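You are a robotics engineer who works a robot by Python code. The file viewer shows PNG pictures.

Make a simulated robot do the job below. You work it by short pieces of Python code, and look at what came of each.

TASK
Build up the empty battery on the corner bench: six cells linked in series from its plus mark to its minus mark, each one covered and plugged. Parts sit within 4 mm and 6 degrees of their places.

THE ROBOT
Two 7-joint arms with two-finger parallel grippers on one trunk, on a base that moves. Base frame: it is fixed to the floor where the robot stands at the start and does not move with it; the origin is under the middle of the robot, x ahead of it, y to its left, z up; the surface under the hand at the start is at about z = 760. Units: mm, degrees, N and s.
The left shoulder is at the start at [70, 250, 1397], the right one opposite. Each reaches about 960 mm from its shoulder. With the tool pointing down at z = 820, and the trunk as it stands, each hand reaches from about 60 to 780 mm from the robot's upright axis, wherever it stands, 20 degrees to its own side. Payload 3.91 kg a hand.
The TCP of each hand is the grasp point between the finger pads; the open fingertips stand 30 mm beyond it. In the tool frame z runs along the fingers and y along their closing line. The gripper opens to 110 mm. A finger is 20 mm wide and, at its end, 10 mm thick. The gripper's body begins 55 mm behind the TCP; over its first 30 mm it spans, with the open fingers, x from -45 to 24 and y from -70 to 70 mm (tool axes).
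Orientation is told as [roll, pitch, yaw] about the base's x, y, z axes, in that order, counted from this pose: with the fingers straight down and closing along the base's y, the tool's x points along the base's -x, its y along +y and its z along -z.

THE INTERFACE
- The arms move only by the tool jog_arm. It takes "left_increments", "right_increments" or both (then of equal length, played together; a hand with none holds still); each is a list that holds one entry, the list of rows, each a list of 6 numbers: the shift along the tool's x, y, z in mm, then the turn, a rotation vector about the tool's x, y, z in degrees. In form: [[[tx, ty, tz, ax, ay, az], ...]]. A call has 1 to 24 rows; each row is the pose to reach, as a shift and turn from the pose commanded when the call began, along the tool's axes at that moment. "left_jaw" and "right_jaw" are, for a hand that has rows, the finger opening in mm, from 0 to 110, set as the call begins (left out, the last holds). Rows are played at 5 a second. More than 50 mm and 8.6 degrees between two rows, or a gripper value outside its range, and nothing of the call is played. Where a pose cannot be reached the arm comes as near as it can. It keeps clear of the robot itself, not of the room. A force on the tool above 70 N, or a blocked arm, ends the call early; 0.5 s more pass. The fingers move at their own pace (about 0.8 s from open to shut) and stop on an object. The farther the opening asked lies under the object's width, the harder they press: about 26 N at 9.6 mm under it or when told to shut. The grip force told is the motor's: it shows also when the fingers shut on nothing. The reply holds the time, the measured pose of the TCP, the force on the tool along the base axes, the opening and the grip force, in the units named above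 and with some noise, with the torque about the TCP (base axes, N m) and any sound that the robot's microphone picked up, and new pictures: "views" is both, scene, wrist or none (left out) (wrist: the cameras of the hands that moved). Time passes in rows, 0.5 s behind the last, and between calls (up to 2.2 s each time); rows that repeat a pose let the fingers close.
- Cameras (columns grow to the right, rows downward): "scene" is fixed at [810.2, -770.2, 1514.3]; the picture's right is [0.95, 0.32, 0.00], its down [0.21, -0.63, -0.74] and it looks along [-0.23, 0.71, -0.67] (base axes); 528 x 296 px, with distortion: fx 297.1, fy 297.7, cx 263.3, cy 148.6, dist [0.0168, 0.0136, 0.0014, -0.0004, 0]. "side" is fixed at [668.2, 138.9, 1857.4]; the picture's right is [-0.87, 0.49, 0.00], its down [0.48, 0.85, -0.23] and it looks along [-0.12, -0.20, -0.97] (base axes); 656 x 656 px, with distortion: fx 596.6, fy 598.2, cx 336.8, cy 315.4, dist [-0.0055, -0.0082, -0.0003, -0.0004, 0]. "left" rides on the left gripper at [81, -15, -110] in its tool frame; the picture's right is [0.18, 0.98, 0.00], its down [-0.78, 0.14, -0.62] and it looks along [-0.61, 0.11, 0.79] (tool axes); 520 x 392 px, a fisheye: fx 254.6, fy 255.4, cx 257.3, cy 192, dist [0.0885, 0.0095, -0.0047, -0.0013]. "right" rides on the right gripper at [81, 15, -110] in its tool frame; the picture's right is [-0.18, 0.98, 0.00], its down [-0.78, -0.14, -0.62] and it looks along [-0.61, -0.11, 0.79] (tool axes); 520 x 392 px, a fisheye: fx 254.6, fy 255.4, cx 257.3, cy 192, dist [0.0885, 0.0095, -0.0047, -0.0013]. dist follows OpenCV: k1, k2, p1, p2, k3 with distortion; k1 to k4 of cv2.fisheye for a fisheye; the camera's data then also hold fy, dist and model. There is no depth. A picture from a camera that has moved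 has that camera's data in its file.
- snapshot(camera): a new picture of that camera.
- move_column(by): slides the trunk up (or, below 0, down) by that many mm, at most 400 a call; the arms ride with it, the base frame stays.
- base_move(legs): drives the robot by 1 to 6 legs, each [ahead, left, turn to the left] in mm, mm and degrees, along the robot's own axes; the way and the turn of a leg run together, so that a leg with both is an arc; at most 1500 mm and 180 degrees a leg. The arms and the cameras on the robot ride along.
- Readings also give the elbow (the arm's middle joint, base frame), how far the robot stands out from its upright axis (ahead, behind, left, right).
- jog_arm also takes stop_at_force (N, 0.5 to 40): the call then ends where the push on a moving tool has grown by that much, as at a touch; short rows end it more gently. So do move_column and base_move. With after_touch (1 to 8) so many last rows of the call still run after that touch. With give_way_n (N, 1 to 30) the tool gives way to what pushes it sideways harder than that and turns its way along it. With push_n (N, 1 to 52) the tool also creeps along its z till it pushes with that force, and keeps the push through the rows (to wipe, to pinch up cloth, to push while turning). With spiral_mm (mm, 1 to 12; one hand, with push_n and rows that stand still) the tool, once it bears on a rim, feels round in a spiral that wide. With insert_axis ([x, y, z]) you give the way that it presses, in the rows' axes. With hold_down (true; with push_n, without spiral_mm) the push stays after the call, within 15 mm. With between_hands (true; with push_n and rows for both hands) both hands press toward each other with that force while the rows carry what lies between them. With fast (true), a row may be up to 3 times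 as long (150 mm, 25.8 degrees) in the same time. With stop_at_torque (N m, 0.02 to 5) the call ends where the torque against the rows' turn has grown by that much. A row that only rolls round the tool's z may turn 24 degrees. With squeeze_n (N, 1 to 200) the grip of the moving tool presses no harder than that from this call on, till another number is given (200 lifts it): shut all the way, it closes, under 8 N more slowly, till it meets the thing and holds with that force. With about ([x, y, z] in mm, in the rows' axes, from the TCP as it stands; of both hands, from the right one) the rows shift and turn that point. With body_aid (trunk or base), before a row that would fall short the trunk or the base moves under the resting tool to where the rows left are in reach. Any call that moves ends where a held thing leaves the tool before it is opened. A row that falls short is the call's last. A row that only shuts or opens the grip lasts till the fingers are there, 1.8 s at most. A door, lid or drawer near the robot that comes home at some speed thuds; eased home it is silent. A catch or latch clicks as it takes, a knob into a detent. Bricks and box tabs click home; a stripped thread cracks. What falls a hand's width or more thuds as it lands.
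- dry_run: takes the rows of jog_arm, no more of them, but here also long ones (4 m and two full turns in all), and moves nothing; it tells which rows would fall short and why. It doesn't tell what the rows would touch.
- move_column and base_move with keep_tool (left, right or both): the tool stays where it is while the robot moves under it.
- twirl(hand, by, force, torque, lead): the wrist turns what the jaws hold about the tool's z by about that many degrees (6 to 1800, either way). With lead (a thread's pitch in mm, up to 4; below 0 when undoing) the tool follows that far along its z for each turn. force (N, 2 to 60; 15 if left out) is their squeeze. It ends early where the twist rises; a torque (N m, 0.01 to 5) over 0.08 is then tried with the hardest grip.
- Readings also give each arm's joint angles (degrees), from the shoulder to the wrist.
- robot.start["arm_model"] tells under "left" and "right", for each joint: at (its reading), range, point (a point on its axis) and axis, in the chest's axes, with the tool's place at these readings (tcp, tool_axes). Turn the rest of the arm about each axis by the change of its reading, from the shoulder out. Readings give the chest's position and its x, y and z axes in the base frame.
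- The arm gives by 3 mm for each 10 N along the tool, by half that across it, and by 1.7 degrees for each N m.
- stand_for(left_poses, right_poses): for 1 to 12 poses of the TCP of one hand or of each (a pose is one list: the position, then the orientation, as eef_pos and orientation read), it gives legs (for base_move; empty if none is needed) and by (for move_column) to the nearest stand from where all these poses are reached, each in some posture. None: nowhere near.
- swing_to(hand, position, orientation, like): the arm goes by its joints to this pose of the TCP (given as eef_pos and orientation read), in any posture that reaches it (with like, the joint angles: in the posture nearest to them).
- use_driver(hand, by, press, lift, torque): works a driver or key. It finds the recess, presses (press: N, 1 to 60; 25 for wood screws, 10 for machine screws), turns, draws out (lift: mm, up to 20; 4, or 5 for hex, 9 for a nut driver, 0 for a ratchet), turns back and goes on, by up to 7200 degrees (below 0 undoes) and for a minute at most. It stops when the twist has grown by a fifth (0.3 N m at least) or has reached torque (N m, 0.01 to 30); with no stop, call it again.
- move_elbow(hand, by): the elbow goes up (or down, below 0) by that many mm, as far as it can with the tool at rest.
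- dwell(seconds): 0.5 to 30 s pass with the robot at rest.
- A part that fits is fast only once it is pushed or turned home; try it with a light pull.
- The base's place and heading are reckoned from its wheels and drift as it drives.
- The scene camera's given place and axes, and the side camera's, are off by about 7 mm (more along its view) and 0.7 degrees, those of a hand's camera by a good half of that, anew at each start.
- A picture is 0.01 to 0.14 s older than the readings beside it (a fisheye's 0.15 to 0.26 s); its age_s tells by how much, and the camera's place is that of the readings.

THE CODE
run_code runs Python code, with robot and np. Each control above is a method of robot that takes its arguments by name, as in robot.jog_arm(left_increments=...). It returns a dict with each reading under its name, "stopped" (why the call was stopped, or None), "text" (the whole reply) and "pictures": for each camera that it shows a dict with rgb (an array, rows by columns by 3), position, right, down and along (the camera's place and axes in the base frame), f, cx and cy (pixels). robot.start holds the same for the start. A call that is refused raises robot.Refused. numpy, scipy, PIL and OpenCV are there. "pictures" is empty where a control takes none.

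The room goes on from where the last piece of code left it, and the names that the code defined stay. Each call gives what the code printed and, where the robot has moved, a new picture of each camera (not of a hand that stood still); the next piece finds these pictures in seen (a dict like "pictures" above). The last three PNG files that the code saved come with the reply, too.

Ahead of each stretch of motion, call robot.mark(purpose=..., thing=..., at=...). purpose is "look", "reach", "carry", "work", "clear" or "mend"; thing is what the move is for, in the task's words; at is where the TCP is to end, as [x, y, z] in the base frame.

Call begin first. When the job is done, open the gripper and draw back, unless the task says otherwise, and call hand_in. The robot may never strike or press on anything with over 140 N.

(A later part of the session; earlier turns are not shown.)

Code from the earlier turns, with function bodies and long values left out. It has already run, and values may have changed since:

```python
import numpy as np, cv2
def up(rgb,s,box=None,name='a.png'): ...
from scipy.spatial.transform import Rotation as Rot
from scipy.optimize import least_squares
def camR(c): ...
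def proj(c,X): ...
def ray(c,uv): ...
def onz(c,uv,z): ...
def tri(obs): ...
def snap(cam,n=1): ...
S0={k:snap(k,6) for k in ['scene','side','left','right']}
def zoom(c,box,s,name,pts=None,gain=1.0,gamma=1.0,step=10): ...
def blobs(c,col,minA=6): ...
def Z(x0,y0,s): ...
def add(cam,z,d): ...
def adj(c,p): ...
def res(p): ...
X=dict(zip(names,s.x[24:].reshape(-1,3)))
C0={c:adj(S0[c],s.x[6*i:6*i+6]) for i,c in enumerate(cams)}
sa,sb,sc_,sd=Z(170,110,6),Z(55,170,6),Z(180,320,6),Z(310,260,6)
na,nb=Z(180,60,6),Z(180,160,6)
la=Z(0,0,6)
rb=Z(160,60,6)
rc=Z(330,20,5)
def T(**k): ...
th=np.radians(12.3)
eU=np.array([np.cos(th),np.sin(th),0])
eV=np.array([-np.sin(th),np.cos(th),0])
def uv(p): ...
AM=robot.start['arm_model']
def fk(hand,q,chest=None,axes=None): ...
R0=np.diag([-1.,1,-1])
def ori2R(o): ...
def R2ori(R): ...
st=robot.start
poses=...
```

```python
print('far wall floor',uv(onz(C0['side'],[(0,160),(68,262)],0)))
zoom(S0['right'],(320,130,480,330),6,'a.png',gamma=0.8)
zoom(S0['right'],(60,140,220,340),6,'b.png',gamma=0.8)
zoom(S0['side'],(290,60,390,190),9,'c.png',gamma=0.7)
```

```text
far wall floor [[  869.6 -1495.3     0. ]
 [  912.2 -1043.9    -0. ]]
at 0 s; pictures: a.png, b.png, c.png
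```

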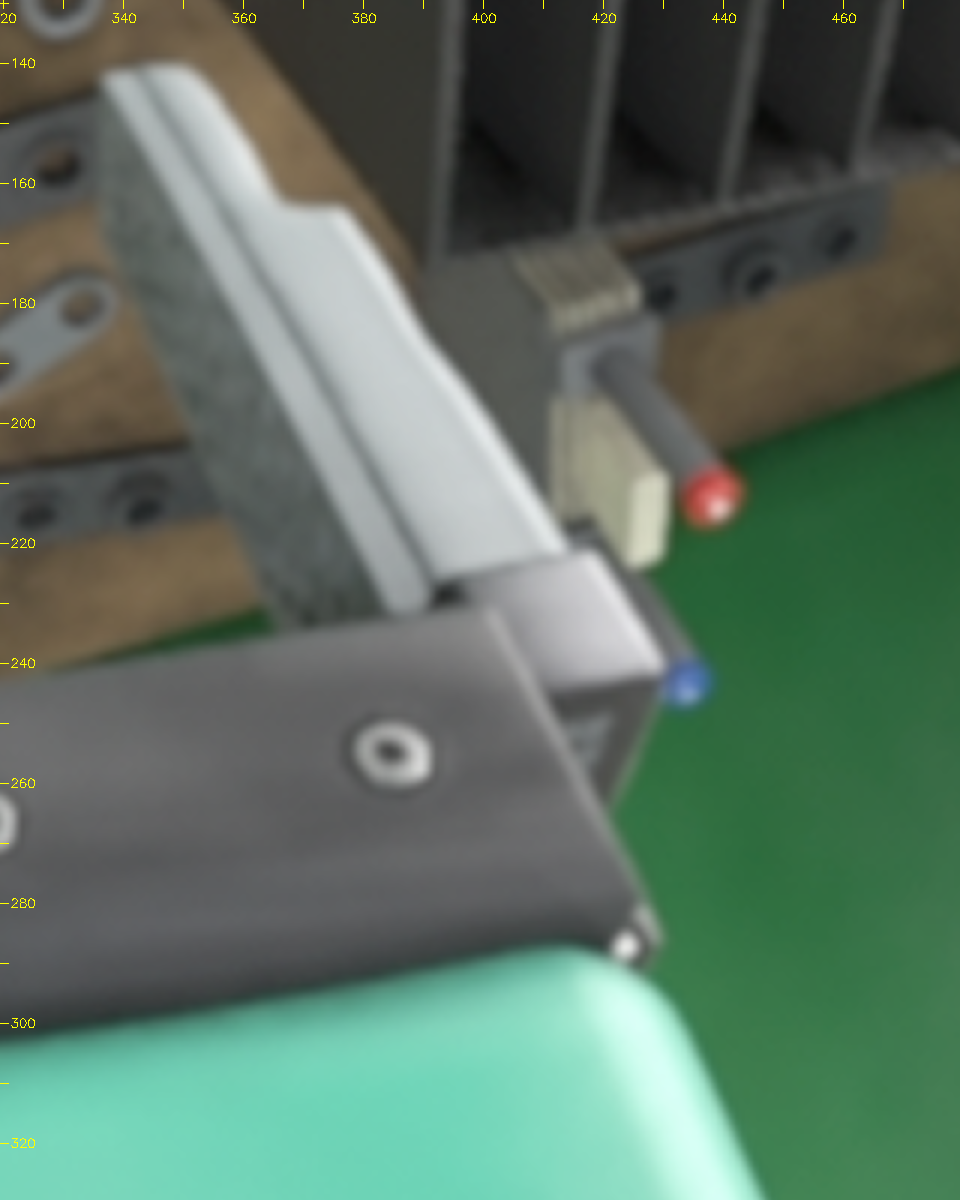

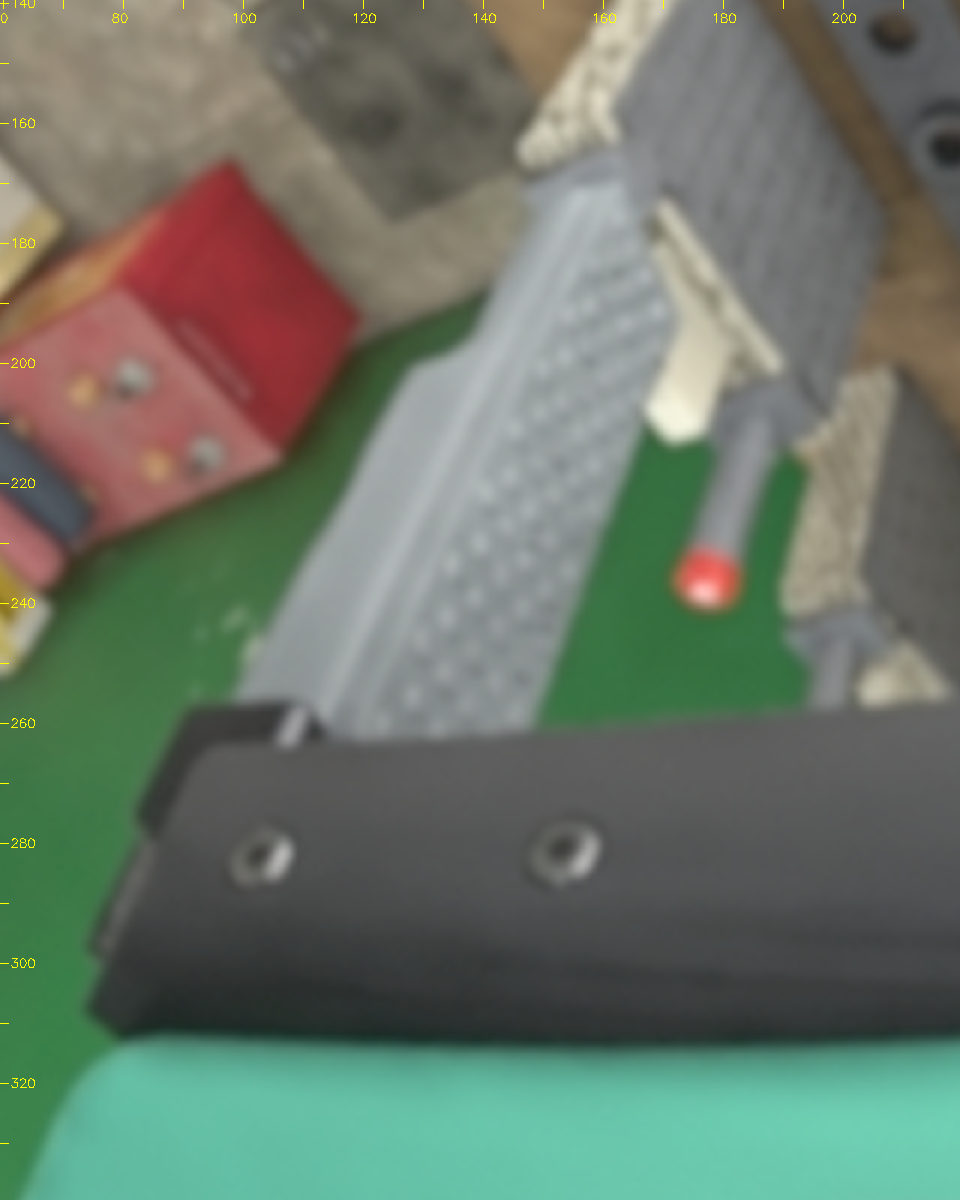

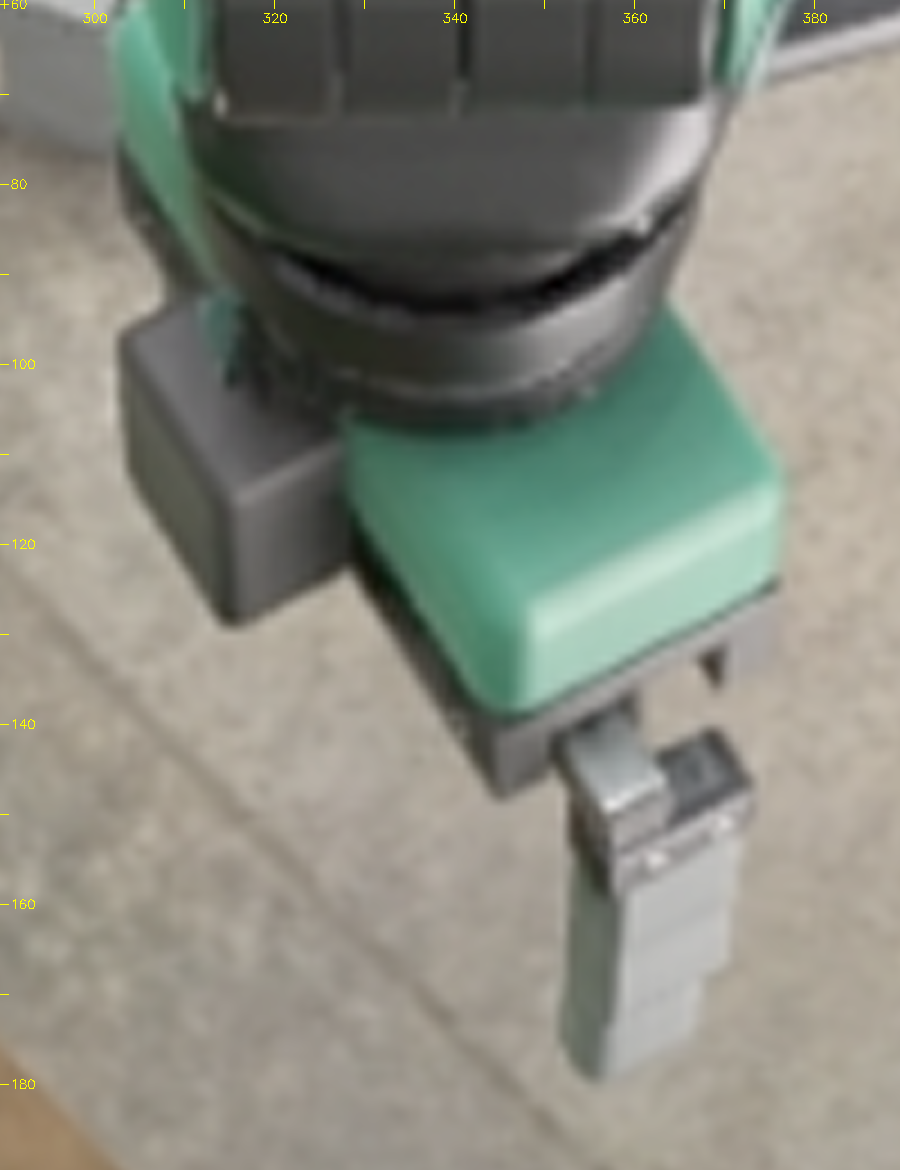

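```python
pR=np.array(st['right_eef_pos']); RR=ori2R(st['right_orientation'])
def toolcam(c,p,R):
    d=dict(c); d['position']=R.T@(c['position']-p)
    for k in ['right','down','along']: d[k]=R.T@c[k]
    return d
for nm,c in [('nom',S0['right']),('cal',C0['right'])]:
    tc=toolcam(c,pR,RR); print(nm,tc['position'],tc['along'])
    def onx(uvp,x): 
        v=ray(tc,uvp); return tc['position']+v*((x-tc['position'][0])/v[:,0])[:,None]
    za=Z(320,130,6); zb=Z(60,140,6)
    print(onx([za(98,75),za(135,66),za(195,70),za(282,200),za(345,207),za(420,335),za(565,550),za(390,610),za(600,552),za(668,672)],10))
    print(onx([zb(622,180),zb(570,185),zb(545,190),zb(465,350),zb(412,368),zb(232,700),zb(345,735)],10))
    print('rail',onx([za(492,607),za(660,935),zb(200,745),zb(88,1005)],22))
    print('inner far corner',onx([za(102,240),zb(680,320)],-10))
zc=Z(290,60,9)
ts=toolcam(C0['side'],pR,RR)
def ony(c,uvp,y):
    v=ray(c,uvp); return c['position']+v*((y-c['position'][1])/v[:,1])[:,None]
print(ony(ts,[zc(597,1082),zc(700,1030)],65))
print(proj(ts,[[-10,65,30],[10,65,30],[-10,55,30]]),zc(597,1082),zc(700,1030),zc(562,1035))
```

```text
nom [  79.3   14.  -110.5] [-0.6 -0.1  0.8]
[[ 10.   46.1  14.9]
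 [ 10.   49.9  15.7]
 [ 10.   55.1  13.4]
 [ 10.   55.2  -9.5]
 [ 10.   59.8 -11.7]
 [ 10.   59.  -28.6]
 [ 10.   59.7 -50.7]
 [ 10.   47.1 -52.9]
 [ 10.   61.8 -51.3]
 [ 10.   61.4 -61.1]]
[[ 10.  -56.2  15. ]
 [ 10.  -62.6  16. ]
 [ 10.  -65.5  16. ]
 [ 10.  -64.1 -10.3]
 [ 10.  -69.3 -11.8]
 [ 10.  -69.2 -49.6]
 [ 10.  -56.9 -53.4]]
rail [[ 22.   46.4 -63.8]
 [ 22.   46.5 -82.6]
 [ 22.  -55.5 -63.5]
 [ 22.  -54.5 -80.9]]
inner far corner [[-10.   47.   16.9]
 [-10.  -58.5  17.8]]
cal [  81.5   16.1 -110. ] [-0.6 -0.1  0.8]
[[ 10.   51.3  19.5]
 [ 10.   55.3  20.3]
 [ 10.   60.6  18. ]
 [ 10.   60.5  -5.8]
 [ 10.   65.3  -8.1]
 [ 10.   64.3 -25.6]
 [ 10.   64.7 -48.5]
 [ 10.   51.7 -50.8]
 [ 10.   66.9 -49.2]
 [ 10.   66.5 -59.3]]
[[ 10.  -53.7  19. ]
 [ 10.  -60.2  19.9]
 [ 10.  -63.2  19.9]
 [ 10.  -62.   -7. ]
 [ 10.  -67.2  -8.5]
 [ 10.  -67.5 -47.1]
 [ 10.  -55.1 -51. ]]
rail [[ 22.   51.  -61.7]
 [ 22.   50.8 -81.3]
 [ 22.  -54.3 -61.1]
 [ 22.  -53.4 -78.9]]
inner far corner [[-10.   52.2  20.5]
 [-10.  -55.5  21.2]]
[[-12.5  65.   19.8]
 [  6.2  65.   20.5]]
[[357.1 182.2]
 [369.3 175.9]
 [353.6 176.6]] (355.8888888888889, 179.77777777777777) (367.3333333333333, 174.0) (352.0, 174.55555555555554)
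at 0 s; pictures: none, as the robot has not moved
```

```python
def Rz(a): return Rot.from_euler('z',a,degrees=True).as_matrix()
def ik(hand,p,R,q0,chest,axes,w=0.02,pref=None):
    rg=np.array(AM[hand]['range']); q0=np.clip(q0,rg[:,0]+1.01,rg[:,1]-1.01)
    pref=q0 if pref is None else pref
    def f(q):
        pp,RR_,_=fk(hand,q,chest,axes)
        return np.r_[pp-p,np.degrees(Rot.from_matrix(RR_@R.T).as_rotvec())*5,w*(q-pref)]
    s=least_squares(f,q0,bounds=(rg[:,0]+1,rg[:,1]-1)); return s.x,np.linalg.norm(s.fun[:6])
def stand(bx,by,hd,dz): return np.array([bx,by,0])+Rz(hd)@np.array([9,-1,1394.5+dz]),Rz(hd).T
tg={'D':[538,-191,935,0,0,12],'Dup':[538,-191,1140,0,0,12],'c6up':[510,-45,1140,0,0,4],'c6':[510,-45,940,0,0,4],'c1up':[497,155,1140,0,0,4],'c1':[497,155,940,0,0,4],'Fup':[440,228,1140,0,0,13],'F':[440,228,935,0,0,13],'L5':[555,262,797,0,0,12],'K6':[629,204,806,0,0,16],'K5':[721,175,806,0,0,10],'P5':[803,120,800,0,-10,12],'P6':[886,-337,800,0,-10,12],'Cup':[876,-238,1140,0,0,-79],'C':[876,-238,935,0,0,-79],'K2':[789,-262,806,0,0,-80],'K5r':[721,175,806,0,0,-80],'K6r':[629,204,806,0,0,-75],'c1r':[497,155,980,0,0,-86],'c6r':[510,-45,980,0,0,-86],'c6l':[510,-45,980,0,0,94],'c1l':[497,155,980,0,0,94]}
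ch,ax=stand(110,-68,10,-130)
q=np.array(st['right_joint angles'])
for n,t in tg.items():
    q,e=ik('right',np.array(t[:3]),ori2R(t[3:]),q,ch,ax); print(n,q,round(e,1),'elbow',fk('right',q,ch,ax)[2][3])
print('rear bench leg',uv(onz(C0['scene'],[(106,236)],0)),uv(onz(C0['side'],[(638,314)],0)))
print('base top',T(side=(585.5,336.7),scene=(171.5,164.3)))
```

```text
D [  35.7   45.5  -54.6  130.5 -122.4  105.7 -113.2] 0.0 elbow [ 451.6 -540.  1035.5]
Dup [ 69.8  46.5 -54.8 134.2 -85.7 114.  -97.6] 0.0 elbow [ 544.3 -529.  1178.1]
c6up [ 75.3  21.8 -64.4 125.6 -89.6 114.  -73.1] 0.0 elbow [ 611.7 -367.9 1179.4]
c6 [  59.9   27.   -82.5  122.5 -116.    98.3  -82.2] 0.0 elbow [ 567.8 -408.3 1085.5]
c1up [ 78.8  -5.9 -70.5  98.2 -98.6 111.7 -73.4] 0.0 elbow [ 599.7 -174.9 1196.1]
c1 [  65.    -2.   -86.7   95.4 -114.3   96.1  -78.6] 0.0 elbow [ 577.6 -205.4 1099.2]
Fup [  80.   -18.   -72.7   89.6 -100.1  109.9  -78.6] 0.0 elbow [ 566.   -98.1 1207.1]
F [  65.6  -14.2  -90.5   86.6 -113.7   93.9  -82.9] 0.0 elbow [ 549.7 -125.6 1108.2]
L5 [  59.3  -19.7  -94.8   52.1 -116.6   77.5 -106. ] 0.0 elbow [ 512.2  -95.2 1075.9]
K6 [  62.4  -11.2  -92.9   55.4 -113.9   77.3 -116. ] 0.0 elbow [ 548.6 -146.5 1085.5]
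K5 [  64.3  -12.3  -89.5   39.6 -110.9   74.9 -125.4] 0.0 elbow [ 551.7 -138.1 1099.2]
P5 [  65.6   -6.4  -90.9   39.1 -115.    66.  -130.9] 0.0 elbow [ 569.9 -176.  1102.7]
P6 [  63.1   41.2  -85.4   59.7 -104.6   59.2 -160.6] 0.0 elbow [ 546.3 -497.6 1125.4]
Cup [ 90.   37.2 -79.9  69.3 -93.5  99.6 -59.1] 0.0 elbow [ 590.9 -467.  1269.8]
C [ 74.7  35.7 -84.4  66.  -99.8  82.  -60.7] 0.0 elbow [ 584.1 -459.6 1179.6]
K2 [  63.    42.4  -88.1   77.7 -106.4   70.2  -52.3] 0.0 elbow [ 542.  -505.3 1126.8]
K5r [  64.6  -12.3  -90.3   39.6 -110.    74.6  -35.3] 0.0 elbow [ 552.5 -137.9 1100.8]
K6r [  62.8  -11.2  -93.5   55.4 -113.3   76.9  -24.9] 0.0 elbow [ 549.5 -146.2 1087.4]
c1r [  70.7   -2.2  -86.6   97.2 -108.5   96.3   13.8] 0.0 elbow [ 591.7 -201.5 1135.9]
c6r [  69.4   27.2  -85.9  124.6 -108.    95.7   11.8] 0.0 elbow [ 592.  -405.  1139.3]
c6l [  41.3   22.9  -58.2  123.7 -125.5  114.   171. ] 35.7 elbow [ 503.1 -395.2  991.4]
c1l [  44.7   -7.4  -62.9   95.6 -138.   114.   171. ] 37.6 elbow [ 494.4 -184.2  992.1]
rear bench leg [[-360.9 -114.9    0. ]] [[-345.9  320.1    0. ]]
base top (array([-81.9, 204.4, 281.2]), [[0.2, -0.2], [0.1, 0.0]])
at 0 s; pictures: none, as the robot has not moved
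```

```python
U,V,HD=112,-108,14
b=U*eU+V*eV; print(b)
ch,ax=stand(b[0],b[1],HD,0)
q0=np.array(st['left_joint angles'])
for qp in ([-50,2,0,130,0,-80,0],[-50,2,0,138,0,-100,0]):
    print(qp)
    for t in np.linspace(0,1,11):
        q=q0+(np.array(qp)-q0)*t; p,R,pts=fk('left',q,ch,ax); print(round(t,1),'tip',uv(p+30*R[:,2])[0],'cam',uv(p+R@[90,-15,-110])[0],'elbow',uv(pts[3])[0],'wrist',uv(pts[5])[0])
```

```text
[132.4 -81.7   0. ]
[-50, 2, 0, 130, 0, -80, 0]
0.0 tip [ 782.9  135.1 1104.5] cam [ 692.4  117.7 1243.9] elbow [ 479.6  291.2 1176.4] wrist [ 781.4  135.4 1324.5]
0.1 tip [ 749.9  111.  1037.2] cam [ 658.5  105.6 1177. ] elbow [ 439.9  277.8 1123.2] wrist [ 748.3  122.  1256.9]
0.2 tip [709.3  91.1 978.2] cam [ 617.1   96.2 1117.5] elbow [ 390.7  264.1 1077.6] wrist [ 707.2  113.  1197.1]
0.3 tip [662.6  76.4 927.8] cam [ 569.6   89.6 1066.1] elbow [ 333.4  250.  1041.5] wrist [ 659.5  108.2 1145.5]
0.4 tip [611.4  67.9 886.1] cam [ 517.3   86.2 1023. ] elbow [ 269.9  235.7 1016.2] wrist [ 606.6  107.2 1102.5]
0.5 tip [556.5  66.  852.8] cam [461.2  86.1 988.6] elbow [ 202.4  221.2 1002.9] wrist [ 549.6  109.6 1068.3]
0.6 tip [498.6  71.2 827.8] cam [402.2  89.4 963.1] elbow [ 133.1  206.7 1002.1] wrist [ 489.7  114.8 1043.3]
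0.7 tip [438.1  83.5 811.3] cam [341.3  96.4 946.9] elbow [  64.5  192.  1014.1] wrist [ 428.1  122.2 1027.6]
0.8 tip [375.5 102.3 803.7] cam [279.4 107.  940.3] elbow [  -1.1  177.5 1038.6] wrist [ 366.1  131.3 1021.6]
0.9 tip [311.6 127.1 805.9] cam [217.5 121.  943.9] elbow [ -61.4  163.  1074.8] wrist [ 305.1  141.4 1025.4]
1.0 tip [247.6 156.6 818.9] cam [157.2 138.2 958.2] elbow [-114.3  148.8 1121.6] wrist [ 246.9  151.8 1038.8]
[-50, 2, 0, 138, 0, -100, 0]
0.0 tip [ 782.9  135.1 1104.5] cam [ 692.4  117.7 1243.9] elbow [ 479.6  291.2 1176.4] wrist [ 781.4  135.4 1324.5]
0.1 tip [ 742.9  112.2 1040.9] cam [ 654.1  105.5 1182.3] elbow [ 439.9  277.8 1123.2] wrist [ 745.6  119.9 1260.8]
0.2 tip [695.9  93.9 986.2] cam [ 609.    96.7 1128.9] elbow [ 390.7  264.1 1077.6] wrist [ 702.2  109.7 1205.5]
0.3 tip [643.5  80.8 940.5] cam [ 558.5   91.2 1084.1] elbow [ 333.4  250.  1041.5] wrist [ 653.1  104.3 1159.1]
0.4 tip [587.   73.5 903.9] cam [ 504.    89.  1048.1] elbow [ 269.9  235.7 1016.2] wrist [ 599.6  103.3 1121.6]
0.5 tip [527.7  72.5 876.2] cam [ 446.4   90.1 1021.2] elbow [ 202.4  221.2 1002.9] wrist [ 542.9  106.2 1093.1]
0.6 tip [466.1  77.8 857.1] cam [ 386.9   94.3 1003.4] elbow [ 133.1  206.7 1002.1] wrist [ 484.2  112.1 1073.7]
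0.7 tip [402.7  89.4 846.9] cam [326.3 101.4 995. ] elbow [  64.5  192.  1014.1] wrist [ 424.6  120.4 1063.6]
0.8 tip [338.3 106.6 845.9] cam [265.8 111.1 996.4] elbow [  -1.1  177.5 1038.6] wrist [ 365.5  130.1 1062.9]
0.9 tip [273.5 128.9 854.8] cam [ 206.7  123.  1007.9] elbow [ -61.4  163.  1074.8] wrist [ 308.4  140.5 1071.8]
1.0 tip [209.9 155.2 874.6] cam [ 150.4  136.6 1029.7] elbow [-114.3  148.8 1121.6] wrist [ 254.9  150.7 1089.9]
at 0 s; pictures: none, as the robot has not moved
```

```python
def handpts(p,R,op=110):
    L=[[x,y,30] for x in(-10,10) for y in(-op/2-10,op/2+10)]+[[x,y,-55] for x in(-45,24) for y in(-70,70)]+[[95,0,-95]]
    return p+np.array(L)@R.T
def clear_left(qs):
    mn=1e9; ev=-1e9; um=-1e9
    for a,b_ in zip(qs[:-1],qs[1:]):
        for t in np.linspace(0,1,21):
            q=np.array(a)+(np.array(b_)-np.array(a))*t; p,R,pts=fk('left',q,ch,ax); P_=uv(handpts(p,R))
            d=np.hypot(np.maximum(415-P_[:,0],0),np.maximum(P_[:,2]-957,0)); d2=np.hypot(np.maximum(383-P_[:,0],0),np.maximum(P_[:,2]-765,0))
            mn=min(mn,d.min(),d2.min()); ev=max(ev,uv(pts[3])[0,1]); um=max(um,P_[:,0].max())
    return round(mn),round(ev),round(um)
qp=[-52,3,0,132,0,-80,0]
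for q1 in (-5,-12,-20):
  for q6 in (-70,-85,-100,-110):
    print(q1,q6,clear_left([q0,[q1,3,0,140,0,q6,0],qp]))
p,R,pts=fk('left',qp,ch,ax); print(uv(p),R2ori(R),uv(pts))
```

```text
-5 -70 (0, 291, 829)
-5 -85 (0, 291, 829)
-5 -100 (0, 291, 829)
-5 -110 (0, 291, 829)
-12 -70 (0, 291, 829)
-12 -85 (0, 291, 829)
-12 -100 (0, 291, 829)
-12 -110 (0, 291, 829)
-20 -70 (0, 291, 829)
-20 -85 (0, 291, 829)
-20 -100 (0, 291, 829)
-20 -110 (0, 291, 829)
[[238.2 160.1 859.4]] [ 1.8 -0.2 11.6] [[ 180.5   68.1 1395. ]
 [ 178.3  143.7 1395. ]
 [  84.   147.1 1320.9]
 [-123.6  155.5 1132.2]
 [ -10.3  155.5 1092.2]
 [ 237.5  154.1 1049.3]
 [ 237.7  155.8  994.3]]
at 0 s; pictures: none, as the robot has not moved
```

```python
from scipy.optimize import minimize
def trace(qs,n=11):
    for a,b_ in zip(qs[:-1],qs[1:]):
        for t in np.linspace(0,1,n):
            q=np.array(a)+(np.array(b_)-np.array(a))*t; p,R,pts=fk('left',q,ch,ax); P_=uv(handpts(p,R))
            print(round(t,1),'low',P_[np.argmin(P_[:,2])],'tcp',uv(p)[0],'elbow',uv(pts[3])[0])
trace([q0,[-5,3,0,140,0,-100,0],qp],6)
def sd(P_,u0,z0):
    a=u0-P_[:,0]; b_=P_[:,2]-z0
    return np.where((a>0)&(b_>0),np.hypot(a,b_),np.maximum(a,b_))
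def cl(qs):
    out=[]
    for a,b_ in zip(qs[:-1],qs[1:]):
        for t in np.linspace(0,1,13):
            q=np.array(a)+(np.array(b_)-np.array(a))*t; p,R,pts=fk('left',q,ch,ax); P_=uv(handpts(p,R))
            out.append(min(sd(P_,415,957).min(),sd(P_,383,765).min()))
    return np.array(out)
for q1,q6 in [(0,-110),(0,-90),(5,-110),(-5,-90),(10,-100)]:
  for qp in ([-52,3,0,138,0,-86,0],[-58,3,0,140,0,-90,0],[-52,3,0,140,0,-105,0],[-45,3,0,140,0,-110,0]):
    c_=cl([q0,[q1,3,0,141,0,q6,0],qp]); print(q1,q6,qp,c_[:13].min().round(),c_[13:].min().round())
```

```text
0.0 low [ 771.   199.8 1104.4] tcp [ 782.7  135.2 1134.5] elbow [ 479.6  291.2 1176.4]
0.2 low [ 749.5  162.1 1068.9] tcp [ 749.2   98.6 1103.4] elbow [ 437.3  266.8 1115.6]
0.4 low [ 719.   144.9 1049.6] tcp [ 710.4   83.3 1086.5] elbow [ 381.9  241.8 1064.5]
0.6 low [ 679.1  152.6 1043.1] tcp [ 666.2   91.6 1079.7] elbow [ 315.8  216.2 1026. ]
0.8 low [ 626.3  185.  1046.9] tcp [ 613.8  122.1 1080.3] elbow [ 242.   190.2 1002.4]
1.0 low [ 559.5  105.8 1054.7] tcp [ 548.8  168.9 1088.3] elbow [164.3 164.  995.3]
0.0 low [ 559.5  105.8 1054.7] tcp [ 548.8  168.9 1088.3] elbow [164.3 164.  995.3]
0.2 low [512.7 104.5 992.3] tcp [ 506.3  167.7 1026.7] elbow [  99.2  162.1 1002.9]
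0.4 low [455.  102.8 936.4] tcp [452.9 166.2 971. ] elbow [  36.3  160.2 1020.9]
0.6 low [387.3 100.8 889. ] tcp [389.5 164.4 923.4] elbow [ -22.9  158.5 1049.1]
0.8 low [310.9  98.6 852.1] tcp [317.4 162.3 885.6] elbow [ -76.7  156.9 1086.5]
1.0 low [227.5  96.2 827.3] tcp [238.2 160.1 859.4] elbow [-123.6  155.5 1132.2]
0 -110 [-52, 3, 0, 138, 0, -86, 0] 109.0 -12.0
0 -110 [-58, 3, 0, 140, 0, -90, 0] 109.0 -6.0
0 -110 [-52, 3, 0, 140, 0, -105, 0] 109.0 1.0
0 -110 [-45, 3, 0, 140, 0, -110, 0] 109.0 -2.0
0 -90 [-52, 3, 0, 138, 0, -86, 0] 117.0 -19.0
0 -90 [-58, 3, 0, 140, 0, -90, 0] 117.0 -11.0
0 -90 [-52, 3, 0, 140, 0, -105, 0] 117.0 -7.0
0 -90 [-45, 3, 0, 140, 0, -110, 0] 117.0 -9.0
5 -110 [-52, 3, 0, 138, 0, -86, 0] 130.0 -13.0
5 -110 [-58, 3, 0, 140, 0, -90, 0] 130.0 -10.0
5 -110 [-52, 3, 0, 140, 0, -105, 0] 130.0 -4.0
5 -110 [-45, 3, 0, 140, 0, -110, 0] 130.0 6.0
-5 -90 [-52, 3, 0, 138, 0, -86, 0] 97.0 -17.0
-5 -90 [-58, 3, 0, 140, 0, -90, 0] 97.0 -10.0
-5 -90 [-52, 3, 0, 140, 0, -105, 0] 97.0 -7.0
-5 -90 [-45, 3, 0, 140, 0, -110, 0] 97.0 -6.0
10 -100 [-52, 3, 0, 138, 0, -86, 0] 143.0 -14.0
10 -100 [-58, 3, 0, 140, 0, -90, 0] 143.0 -10.0
10 -100 [-52, 3, 0, 140, 0, -105, 0] 143.0 -5.0
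10 -100 [-45, 3, 0, 140, 0, -110, 0] 143.0 -1.0
at 0 s; pictures: none, as the robot has not moved
```

```python
rgL=np.array(AM['left']['range'])
def evalpath(qs,n=11):
    c_=[];ev=[];
    for a,b_ in zip(qs[:-1],qs[1:]):
        for t in np.linspace(0,1,n):
            q=np.array(a)+(np.array(b_)-np.array(a))*t; p,R,pts=fk('left',q,ch,ax); P_=uv(handpts(p,R))
            c_.append(min(sd(P_,415,957).min(),sd(P_,383,765).min())); ev.append(max(uv(pts[3])[0,1],P_[:,1].max()-45))
    return np.array(c_),np.array(ev),P_,uv(pts)
def f(x):
    c_,ev,P_,pts=evalpath([q0,x[:7],x[7:]])
    return np.r_[np.maximum(70-c_,0),np.maximum(ev[1:]-275,0),max(P_[:,0].max()-310,0),max(pts[5,0]+56-320,0),max(60-P_[:,1].min(),0),max(-150-pts[3,0],0),0.15*(x[:7]-[-10,5,0,138,0,-105,0]),0.15*(x[7:]-[-52,5,0,135,0,-90,0])]
lo=np.r_[rgL[:,0]+4,rgL[:,0]+4]; hi=np.r_[rgL[:,1]-4,rgL[:,1]-4]
s=least_squares(f,np.r_[[-10,5,0,138,0,-105,0],[-52,5,0,135,0,-90,0]],bounds=(lo,hi))
qm,qp=s.x[:7].round(),s.x[7:].round(); print(qm,qp); c_,ev,P_,pts=evalpath([q0,qm,qp]); print(c_,ev,P_,pts)
trace([q0,qm,qp],6)
```

```text
[ -10.   17.   16.  140.   25. -108.    2.] [ -58.   19.   12.  138.   23. -101.    5.]
[147.4 126.5 109.1  94.9  83.7  75.4  70.1  68.1  70.   76.3  87.6  87.6  61.   36.6  16.9  22.1  57.5  73.5  93.8 122.6 155.6 190.6] [291.2 288.7 286.1 283.5 280.8 278.2 275.5 272.7 269.9 267.5 284.9 284.9 283.6 282.2 280.7 279.2 277.6 275.9 274.2 272.4 270.5 268.6] [[ 162.4  177.3  892.4]
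 [ 161.6  307.3  890.6]
 [ 143.6  177.2  899.3]
 [ 142.8  307.2  897.4]
 [ 224.5  173.6  960.3]
 [ 223.5  313.6  958.3]
 [ 159.6  173.5  984. ]
 [ 158.7  313.5  982. ]
 [ 106.2  244.1 1044.9]] [[ 180.5   68.1 1395. ]
 [ 178.3  143.7 1395. ]
 [  81.2  179.8 1334.5]
 [-133.9  268.5 1177.5]
 [ -19.6  266.1 1140.6]
 [ 228.   245.7 1101.5]
 [ 209.1  244.9 1049.9]]
0.0 low [ 771.   199.8 1104.4] tcp [ 782.7  135.2 1134.5] elbow [ 479.6  291.2 1176.4]
0.2 low [ 735.6  191.2 1066.1] tcp [ 739.5  129.5 1103.6] elbow [ 428.1  286.1 1116.3]
0.4 low [ 691.9  203.2 1040.7] tcp [ 690.7  144.3 1082.5] elbow [ 364.4  280.8 1068. ]
0.6 low [ 638.3  233.8 1027.1] tcp [ 634.3  175.5 1069.6] elbow [ 291.1  275.5 1034.1]
0.8 low [ 572.9  277.2 1027. ] tcp [ 568.4  216.7 1066.3] elbow [ 211.4  269.9 1016.4]
1.0 low [ 496.7  324.5 1044.6] tcp [ 493.5  259.6 1076.3] elbow [ 128.9  264.3 1016.4]
0.0 low [ 496.7  324.5 1044.6] tcp [ 493.5  259.6 1076.3] elbow [ 128.9  264.3 1016.4]
0.2 low [438.8 321.6 993.6] tcp [ 440.6  256.8 1025.7] elbow [  66.7  264.9 1030. ]
0.4 low [372.8 318.3 952.3] tcp [379.5 253.6 983.8] elbow [   7.8  265.5 1053.8]
0.6 low [320.2 314.9 920.9] tcp [311.7 250.2 952. ] elbow [ -46.3  266.3 1087. ]
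0.8 low [242.5 311.2 899.4] tcp [238.9 246.5 931.5] elbow [ -93.9  267.3 1128.6]
1.0 low [161.6 307.3 890.6] tcp [162.9 242.7 923.1] elbow [-133.9  268.5 1177.5]
at 0 s; pictures: none, as the robot has not moved
```

```python
ch,ax=stand(0,0,0,0)
def f(x):
    c_,ev,P_,pts=evalpath([q0,x[:7],x[7:]])
    return np.r_[np.maximum(70-c_,0),np.maximum(ev[3:]-270,0),max(P_[:,0].max()-230,0),max(60-P_[:,1].min(),0),max(-190-pts[3,0],0),0.3*(x[:7]-[-10,0,0,138,0,-105,0]),0.3*(x[7:]-[-48,0,0,132,0,-90,0])]
s=least_squares(f,np.r_[[-10,0,0,138,0,-105,0],[-48,0,0,135,0,-90,0]],bounds=(lo,hi))
qm,qp=s.x[:7].round(),s.x[7:].round(); print(qm,qp); c_,ev,P_,pts=evalpath([q0,qm,qp]); print(c_,ev,P_,pts)
trace([q0,qm,qp],6)
zoom(S0['scene'],(0,0,200,120),5,'a.png',gamma=0.8)
zoom(S0['side'],(540,0,656,260),4,'b.png',gamma=0.8)
```

```text
[  -7.  -19.  -20.  140.   11. -111.    3.] [-55.  -4.  -8. 138.   4. -95.   1.]
[147.4 118.6  96.4  81.4  73.4  71.8  75.6  83.4  93.7 104.9 117.1 117.1  89.2  68.2  65.9  86.2  95.6 110.6 135.1 164.3 195.1 226.5] [298.4 276.  254.2 233.1 212.6 192.7 173.4 154.5 136.  117.9  99.9  99.9 116.8 133.7 150.7 167.7 184.5 201.2 217.7 233.9 249.7 265. ] [[ 106.8   68.3  890.4]
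 [ 133.6  192.3  862. ]
 [  87.8   73.3  894.4]
 [ 114.7  197.3  865.9]
 [ 159.6   68.9  965.8]
 [ 188.5  202.5  935.2]
 [  94.2   86.2  979.4]
 [ 123.2  219.7  948.8]
 [  51.2  177.4 1016.4]] [[ 109.1  154.3 1395. ]
 [ 125.2  228.2 1395. ]
 [  27.9  240.8 1326. ]
 [-188.5  265.  1148.8]
 [ -77.5  232.8 1116.1]
 [ 164.4  169.5 1088.4]
 [ 150.9  160.3 1035.8]]
0.0 low [ 713.9  139.2 1104.4] tcp [ 709.6   73.7 1134.5] elbow [ 453.3  298.4 1176.4]
0.2 low [ 648.3   51.  1053.4] tcp [ 628.7   -8.4 1089.6] elbow [ 402.4  254.2 1107.2]
0.4 low [ 573.1  -16.3 1030.4] tcp [ 543.8  -66.1 1073.8] elbow [ 332.1  212.6 1052.5]
0.6 low [ 502.   -56.6 1032.6] tcp [ 468.3  -96.4 1082.6] elbow [ 248.3  173.4 1017.9]
0.8 low [ 443.7  -66.1 1050.7] tcp [ 409.5  -98.4 1105.5] elbow [ 158.5  136.  1006.7]
1.0 low [ 398.3  -44.2 1072.9] tcp [ 366.8  -73.4 1131. ] elbow [  70.9   99.9 1019.6]
0.0 low [ 398.3  -44.2 1072.9] tcp [ 366.8  -73.4 1131. ] elbow [  70.9   99.9 1019.6]
0.2 low [ 360.1   -3.8 1007.8] tcp [ 337.7  -39.8 1066.3] elbow [  12.8  133.7 1022.4]
0.4 low [310.   41.5 952.4] tcp [ 296.1   -1.2 1009. ] elbow [ -44.4  167.7 1037.3]
0.6 low [250.4  90.8 909.1] tcp [243.9  41.9 961.9] elbow [ -98.5  201.2 1064. ]
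0.8 low [203.5 138.  878.5] tcp [183.5  88.6 927.4] elbow [-147.2  233.9 1101.6]
1.0 low [133.6 192.3 862. ] tcp [118.  137.8 906.8] elbow [-188.5  265.  1148.8]
at 0 s; pictures: a.png, b.png
```

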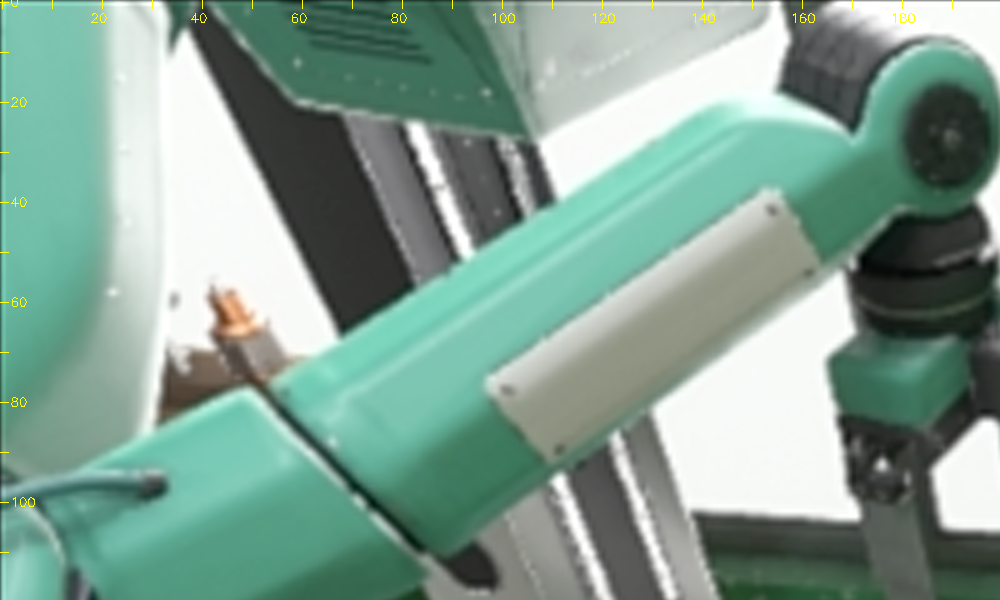

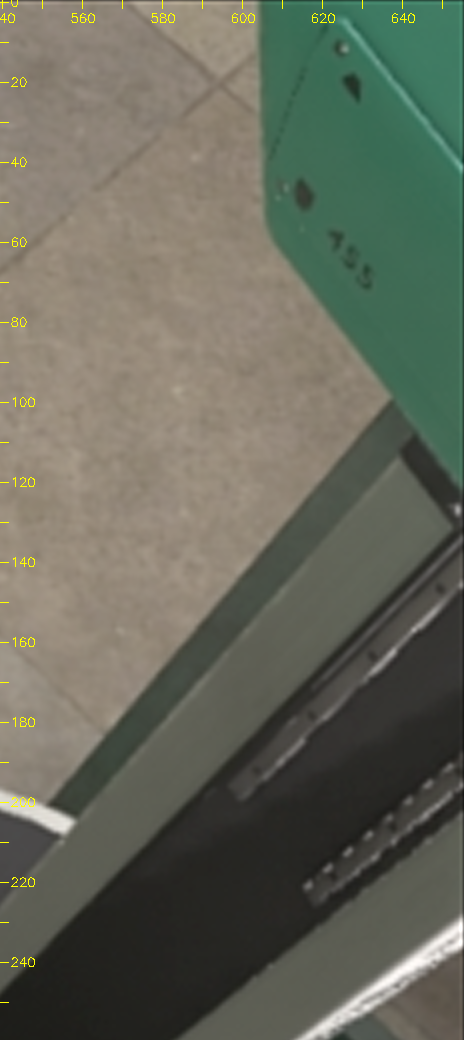

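```python
print('chest corner',T(side=(607,57),scene=(105,27)))
for qm,qp in [([-8,-5,-8,141,0,-111,0],[-52,-4,-6,139,0,-97,0]),([-10,-6,-12,141,0,-111,0],[-52,-4,-6,140,0,-100,0]),([-12,-4,-14,141,0,-112,0],[-52,-4,-6,140,0,-100,0])]:
    c_,ev,P_,pts=evalpath([q0,qm,qp]); print(c_.round(),ev.round())
    for q in (qm,qp):
        p,R,pts=fk('left',q,ch,ax); print('  ',p,R2ori(R),pts[3],pts[5])
```

```text
chest corner (array([ 120.7, -115.3, 1201.8]), [[1.1, -1.7], [0.8, 0.5]])
[147. 123. 103.  87.  76.  69.  65.  63.  63.  65.  70.  70.  46.  29.  29.  57.  81.  93. 114. 140. 169. 199.] [298. 286. 274. 263. 253. 243. 234. 225. 216. 207. 199. 199. 206. 213. 220. 227. 233. 240. 246. 252. 258. 263.]
   [ 391.8  173.8 1064.8] [ -6.5 -22.8  -4.8] [ 39.4 211.8 997.8] [ 320.7  201.4 1238.8]
   [109.6 187.9 910.6] [-7.3  9.5 -1.8] [-227.3  219.5 1132.6] [ 141.4  211.2 1096.4]
[147. 119.  96.  79.  66.  58.  53.  52.  53.  56.  61.  61.  42.  31.  46.  73.  89. 102. 123. 148. 175. 203.] [298. 285. 273. 262. 251. 240. 230. 221. 212. 203. 193. 193. 201. 209. 216. 224. 231. 238. 244. 251. 257. 263.]
   [ 376.5  144.  1058.6] [ -8.4 -21.4  -7.8] [  25.5  203.5 1000.2] [ 312.4  181.  1233.6]
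   [103.7 188.9 918.2] [-7.4 11.4 -2.1] [-227.3  219.5 1132.6] [ 142.   212.  1102.8]
[147. 117.  91.  71.  56.  46.  41.  38.  39.  43.  50.  50.  37.  39.  60.  85.  93. 107. 128. 151. 176. 203.] [298. 287. 276. 266. 257. 248. 240. 232. 224. 217. 209. 209. 215. 221. 227. 233. 239. 244. 249. 254. 259. 263.]
   [ 358.1  142.1 1045.1] [ -7.  -18.3 -10.8] [  11.3  216.7 1000.8] [ 304.2  176.  1224.1]
   [103.7 188.9 918.2] [-7.4 11.4 -2.1] [-227.3  219.5 1132.6] [ 142.   212.  1102.8]
at 0 s; pictures: none, as the robot has not moved
```

```python
qm=[-9,-11,-14,141,3,-111,0]; qp=[-52,-4,-6,139,0,-97,0]
c_,ev,P_,pts=evalpath([q0,qm,qp]); print(c_.round(),ev.round())
def show(r,h='right'):
    print('t',r['time'],'stop',r['stopped'],'pos',r[h+'_eef_pos'],'ori',r[h+'_orientation'],'F',r[h+'_force'],'T',r[h+'_torque'],'open',r[h+'_opening'],'grip',r[h+'_gripper_force'],'q',r[h+'_joint angles'],'elbow',r[h+'_elbow'],'chest',r['chest position'])
pm,Rm,_=fk('left',qm,ch,ax); pp,Rp,_=fk('left',qp,ch,ax)
robot.mark(purpose='clear',thing='left arm, off the bench',at=pp.round().tolist())
r=robot.swing_to(hand='left',position=pm.tolist(),orientation=R2ori(Rm).tolist(),like=qm); show(r,'left')
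if r['stopped'] is None and np.abs(np.array(r['left_joint angles'])-qm).max()<12:
    r=robot.swing_to(hand='left',position=pp.tolist(),orientation=R2ori(Rp).tolist(),like=qp); show(r,'left')
print(r['text'])
```

```text
[147. 119.  97.  81.  70.  63.  61.  62.  65.  70.  75.  75.  52.  38.  45.  70.  87.  99. 119. 143. 171. 199.] [298. 282. 266. 251. 236. 222. 209. 196. 183. 170. 157. 157. 169. 180. 191. 202. 213. 223. 234. 244. 253. 263.]
t 2.2 stop stopped (left hand): the arm was blocked (forearm on something outside); the commanded pose is now the measured one pos [437.6, 113.9, 1068.6] ori [-10.2, -22.0, -7.7] F [0.1, -0.5, 0.1] T [0.0, -0.02, 0.02] open 109.8 grip 0.0 q [22.5, 32.8, -44.8, 132.4, 32.3, -96.4, 51.4] elbow [214.0, 453.8, 1085.0] chest [4.5, -1.0, 1395.8]
time: 2.2
left_eef_pos: [437.6, 113.9, 1068.6]
left_orientation: [-10.2, -22.0, -7.7]
left_force: [0.1, -0.5, 0.1]
left_torque: [0.0, -0.02, 0.02]
left_opening: 109.8
left_gripper_force: 0.0
left_joint angles: [22.5, 32.8, -44.8, 132.4, 32.3, -96.4, 51.4]
left_elbow: [214.0, 453.8, 1085.0]
right_eef_pos: [440.9, -236.3, 1106.1]
right_orientation: [0.1, 0.0, -0.1]
right_force: [0.0, -0.5, 0.1]
right_torque: [0.02, 0.01, 0.03]
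right_opening: 110.1
right_gripper_force: 0.1
right_joint angles: [40.4, 49.3, -48.7, 126.9, -114.8, 107.0, -117.7]
right_elbow: [257.1, -542.8, 1196.5]
the left forearm leant on something, up to 20 N
trunk travel left (down, up): [-832.0, 108.0]
robot x, y, heading: [-1.9, 1.7, 0.1]
stands out: [494.0, 290.0, 538.0, 626.0]
chest position: [4.5, -1.0, 1395.8]
chest axes: [[1.0, 0.0003, -0.0029], [-0.0003, 1.0, 0.0005], [0.0029, -0.0005, 1.0]]
stops so far: 1
stopped (left hand): the arm was blocked (forearm on something outside); the commanded pose is now the measured one
at 2 s; pictures: scene, left, side
```

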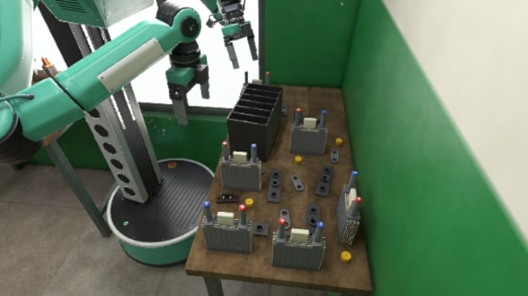

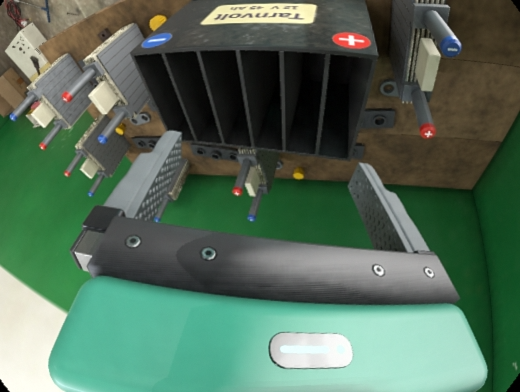

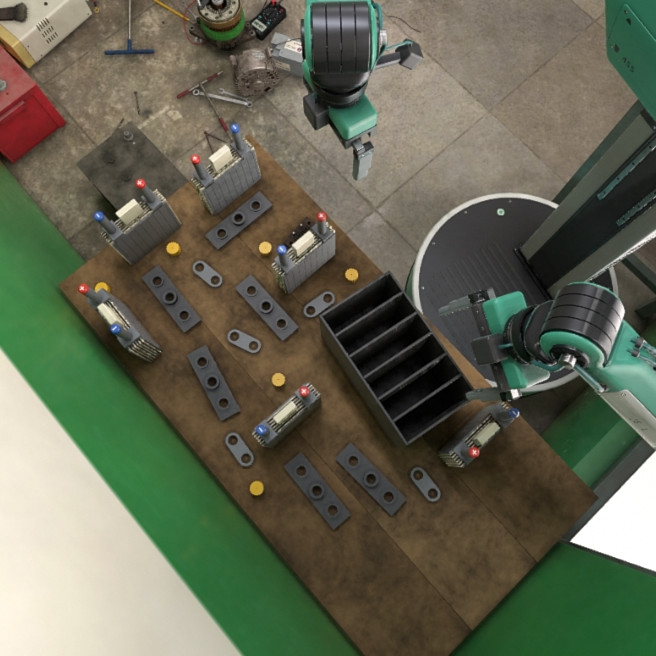

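```python
S1={k:snap(k,5) for k in ['scene','side','left']}
r1=r
qn=np.array(r['left_joint angles']); pn,Rn,pts=fk('left',qn,ch,ax); print(pn,R2ori(Rn),pts[3],pts[5])
def ik_elb(hand,p,R,q0,chest,axes,ez):
    rg=np.array(AM[hand]['range'])
    def f(q):
        pp,RR_,pts=fk(hand,q,chest,axes)
        return np.r_[pp-p,np.degrees(Rot.from_matrix(RR_@R.T).as_rotvec())*5,pts[3,2]-ez]
    s=least_squares(f,np.clip(q0,rg[:,0]+.01,rg[:,1]-.01),bounds=(rg[:,0],rg[:,1])); return s.x,np.linalg.norm(s.fun)
q=qn
for dz in (0,-20,-40,-60,-70,-80):
    q,e=ik_elb('left',pn,Rn,q,ch,ax,pts[3,2]+dz); print(dz,q,round(e,1),uv(fk('left',q,ch,ax)[2][3]))
d=robot.dry_run(left_increments=[[[0,0,-5,0,0,0]]]); print(d)
zoom(S1['side'],(500,380,656,656),4,'a.png',gamma=0.8)
zoom(S1['left'],(110,0,470,230),3.4,'b.png',gamma=0.7)
```

```text
[ 439.4  114.2 1070. ] [-10.2 -22.4  -7.8] [ 219.6  454.2 1083.2] [ 373.4  157.3 1242.9]
0 [ 22.5  32.8 -44.8 132.4  32.3 -96.4  51.4] 0.0 [[ 311.3  397.  1083.2]]
-20 [ 18.6  29.1 -40.1 132.4  29.8 -99.1  46.8] 0.0 [[ 290.4  379.8 1063.2]]
-40 [  14.7   24.7  -35.3  132.4   26.7 -102.    41.4] 0.0 [[ 266.6  357.1 1043.2]]
-60 [  10.7   18.8  -30.   132.4   22.4 -105.1   34.4] 0.0 [[ 237.7  325.6 1023.2]]
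-70 [   8.5   14.9  -27.   132.4   19.5 -106.8   29.8] 0.0 [[ 219.7  303.6 1013.2]]
-80 [   5.8    9.4  -23.2  132.4   15.2 -108.8   23.2] 0.0 [[ 196.   271.4 1003.2]]
{'stopped': None, 'text': 'every row is in reach', 'every row is in reach': '', 'pictures': {}}
at 2 s; pictures: scene, side, a.png, b.png
```

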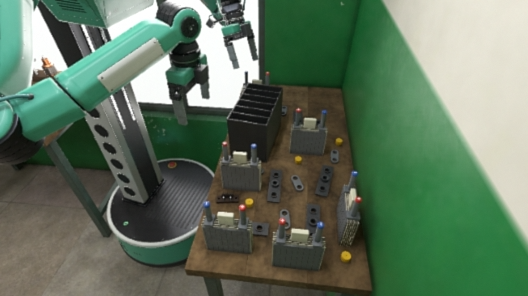

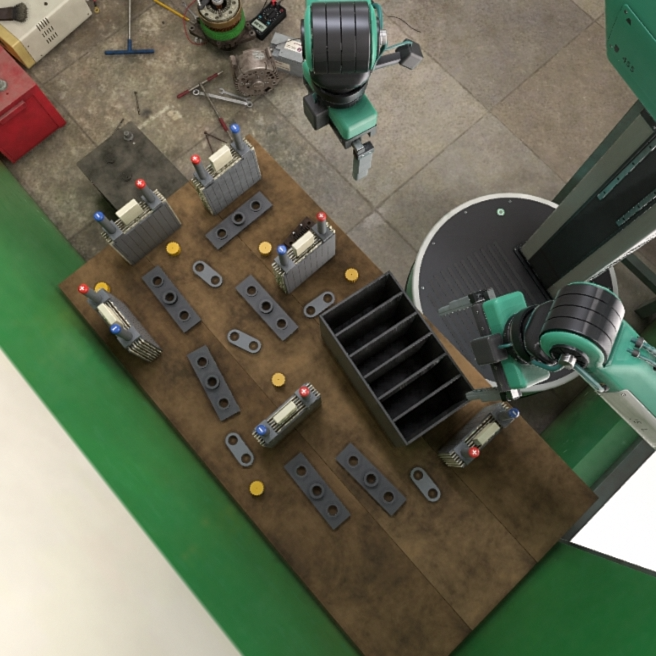

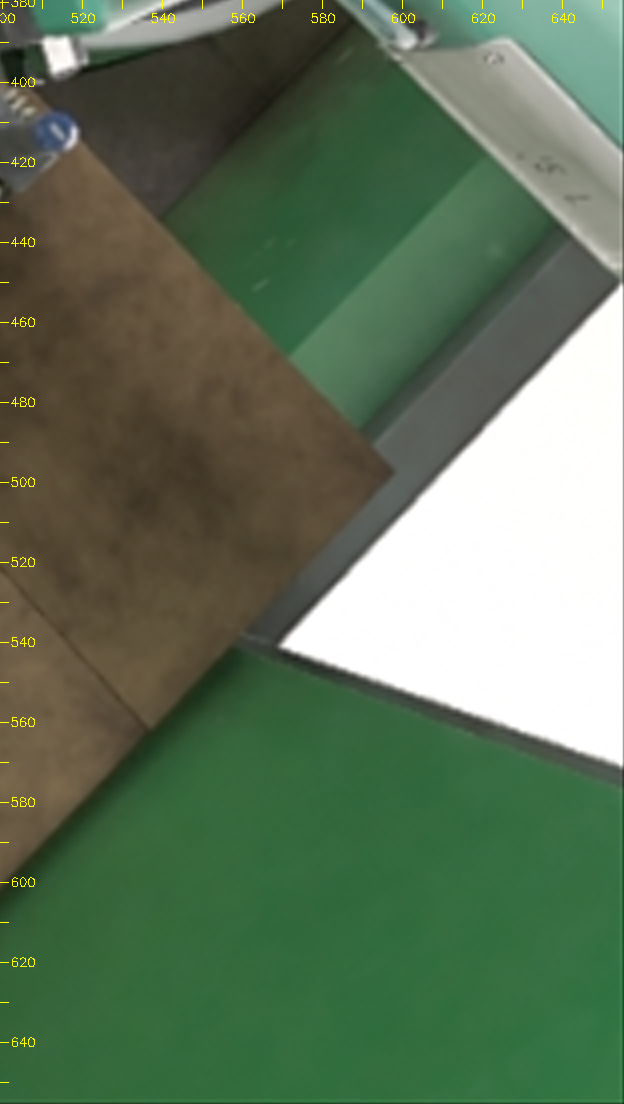

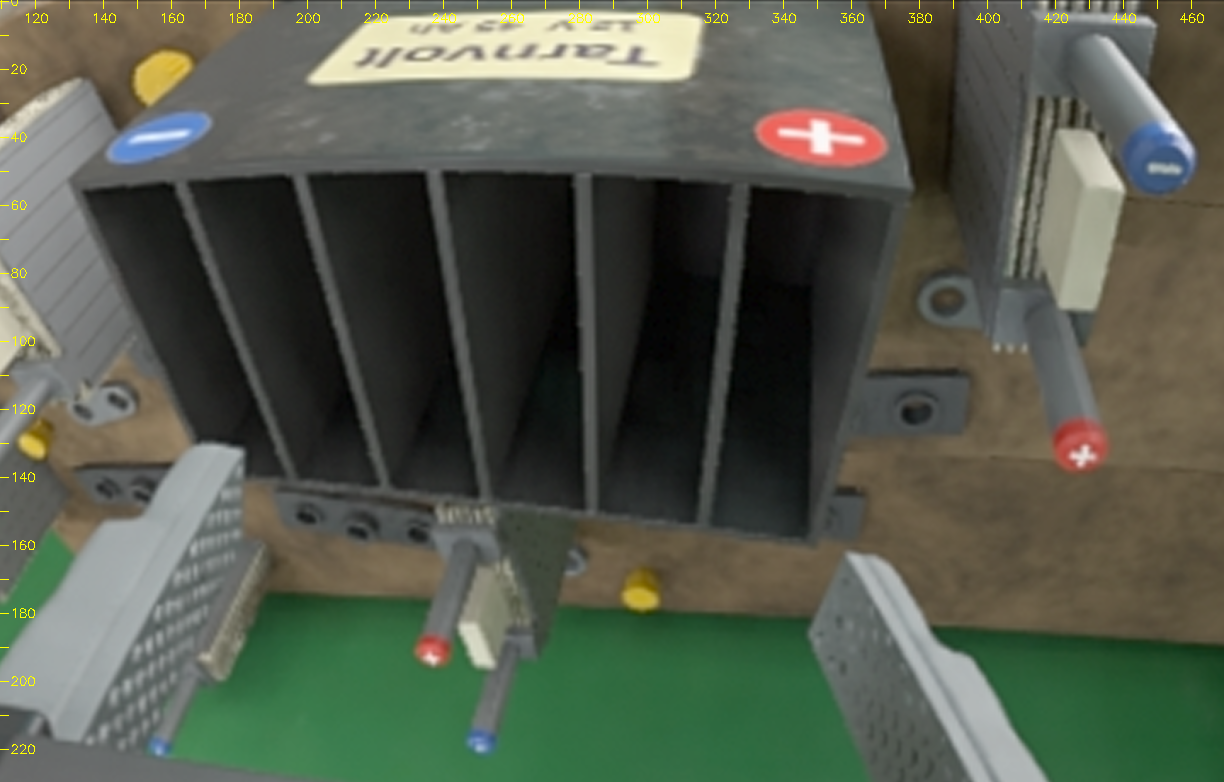

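```python
robot.mark(purpose='mend',thing='left elbow, off the window',at=r['left_eef_pos'])
r=robot.move_elbow(hand='left',by=-85); show(r,'left'); print(r['text'].splitlines()[-6:])
def simrows(hand,q,poses,chest,axes):
    out=[]
    for p,R in poses:
        q,e=ik(hand,p,R,q,chest,axes,w=0.02); out.append((q,e,fk(hand,q,chest,axes)[2]))
    return out
```

```text
t 3.6 stop None pos [438.7, 114.3, 1068.3] ori [-10.2, -21.9, -7.7] F [-0.8, -0.3, 0.3] T [0.04, -0.03, -0.01] open 109.8 grip 0.0 q [5.7, 8.8, -22.7, 132.2, 14.9, -108.9, 22.6] elbow [126.2, 303.6, 1003.9] chest [4.2, -1.4, 1396.1]
['trunk travel left (down, up): [-832.0, 108.0]', 'robot x, y, heading: [-1.9, 1.6, 0.1]', 'stands out: [494.0, 290.0, 375.0, 626.0]', 'chest position: [4.2, -1.4, 1396.1]', 'chest axes: [[1.0, 0.0, -0.0027], [0.0, 1.0, 0.0007], [0.0027, -0.0007, 1.0]]', 'stops so far: 1']
at 4 s; pictures: scene, side
```

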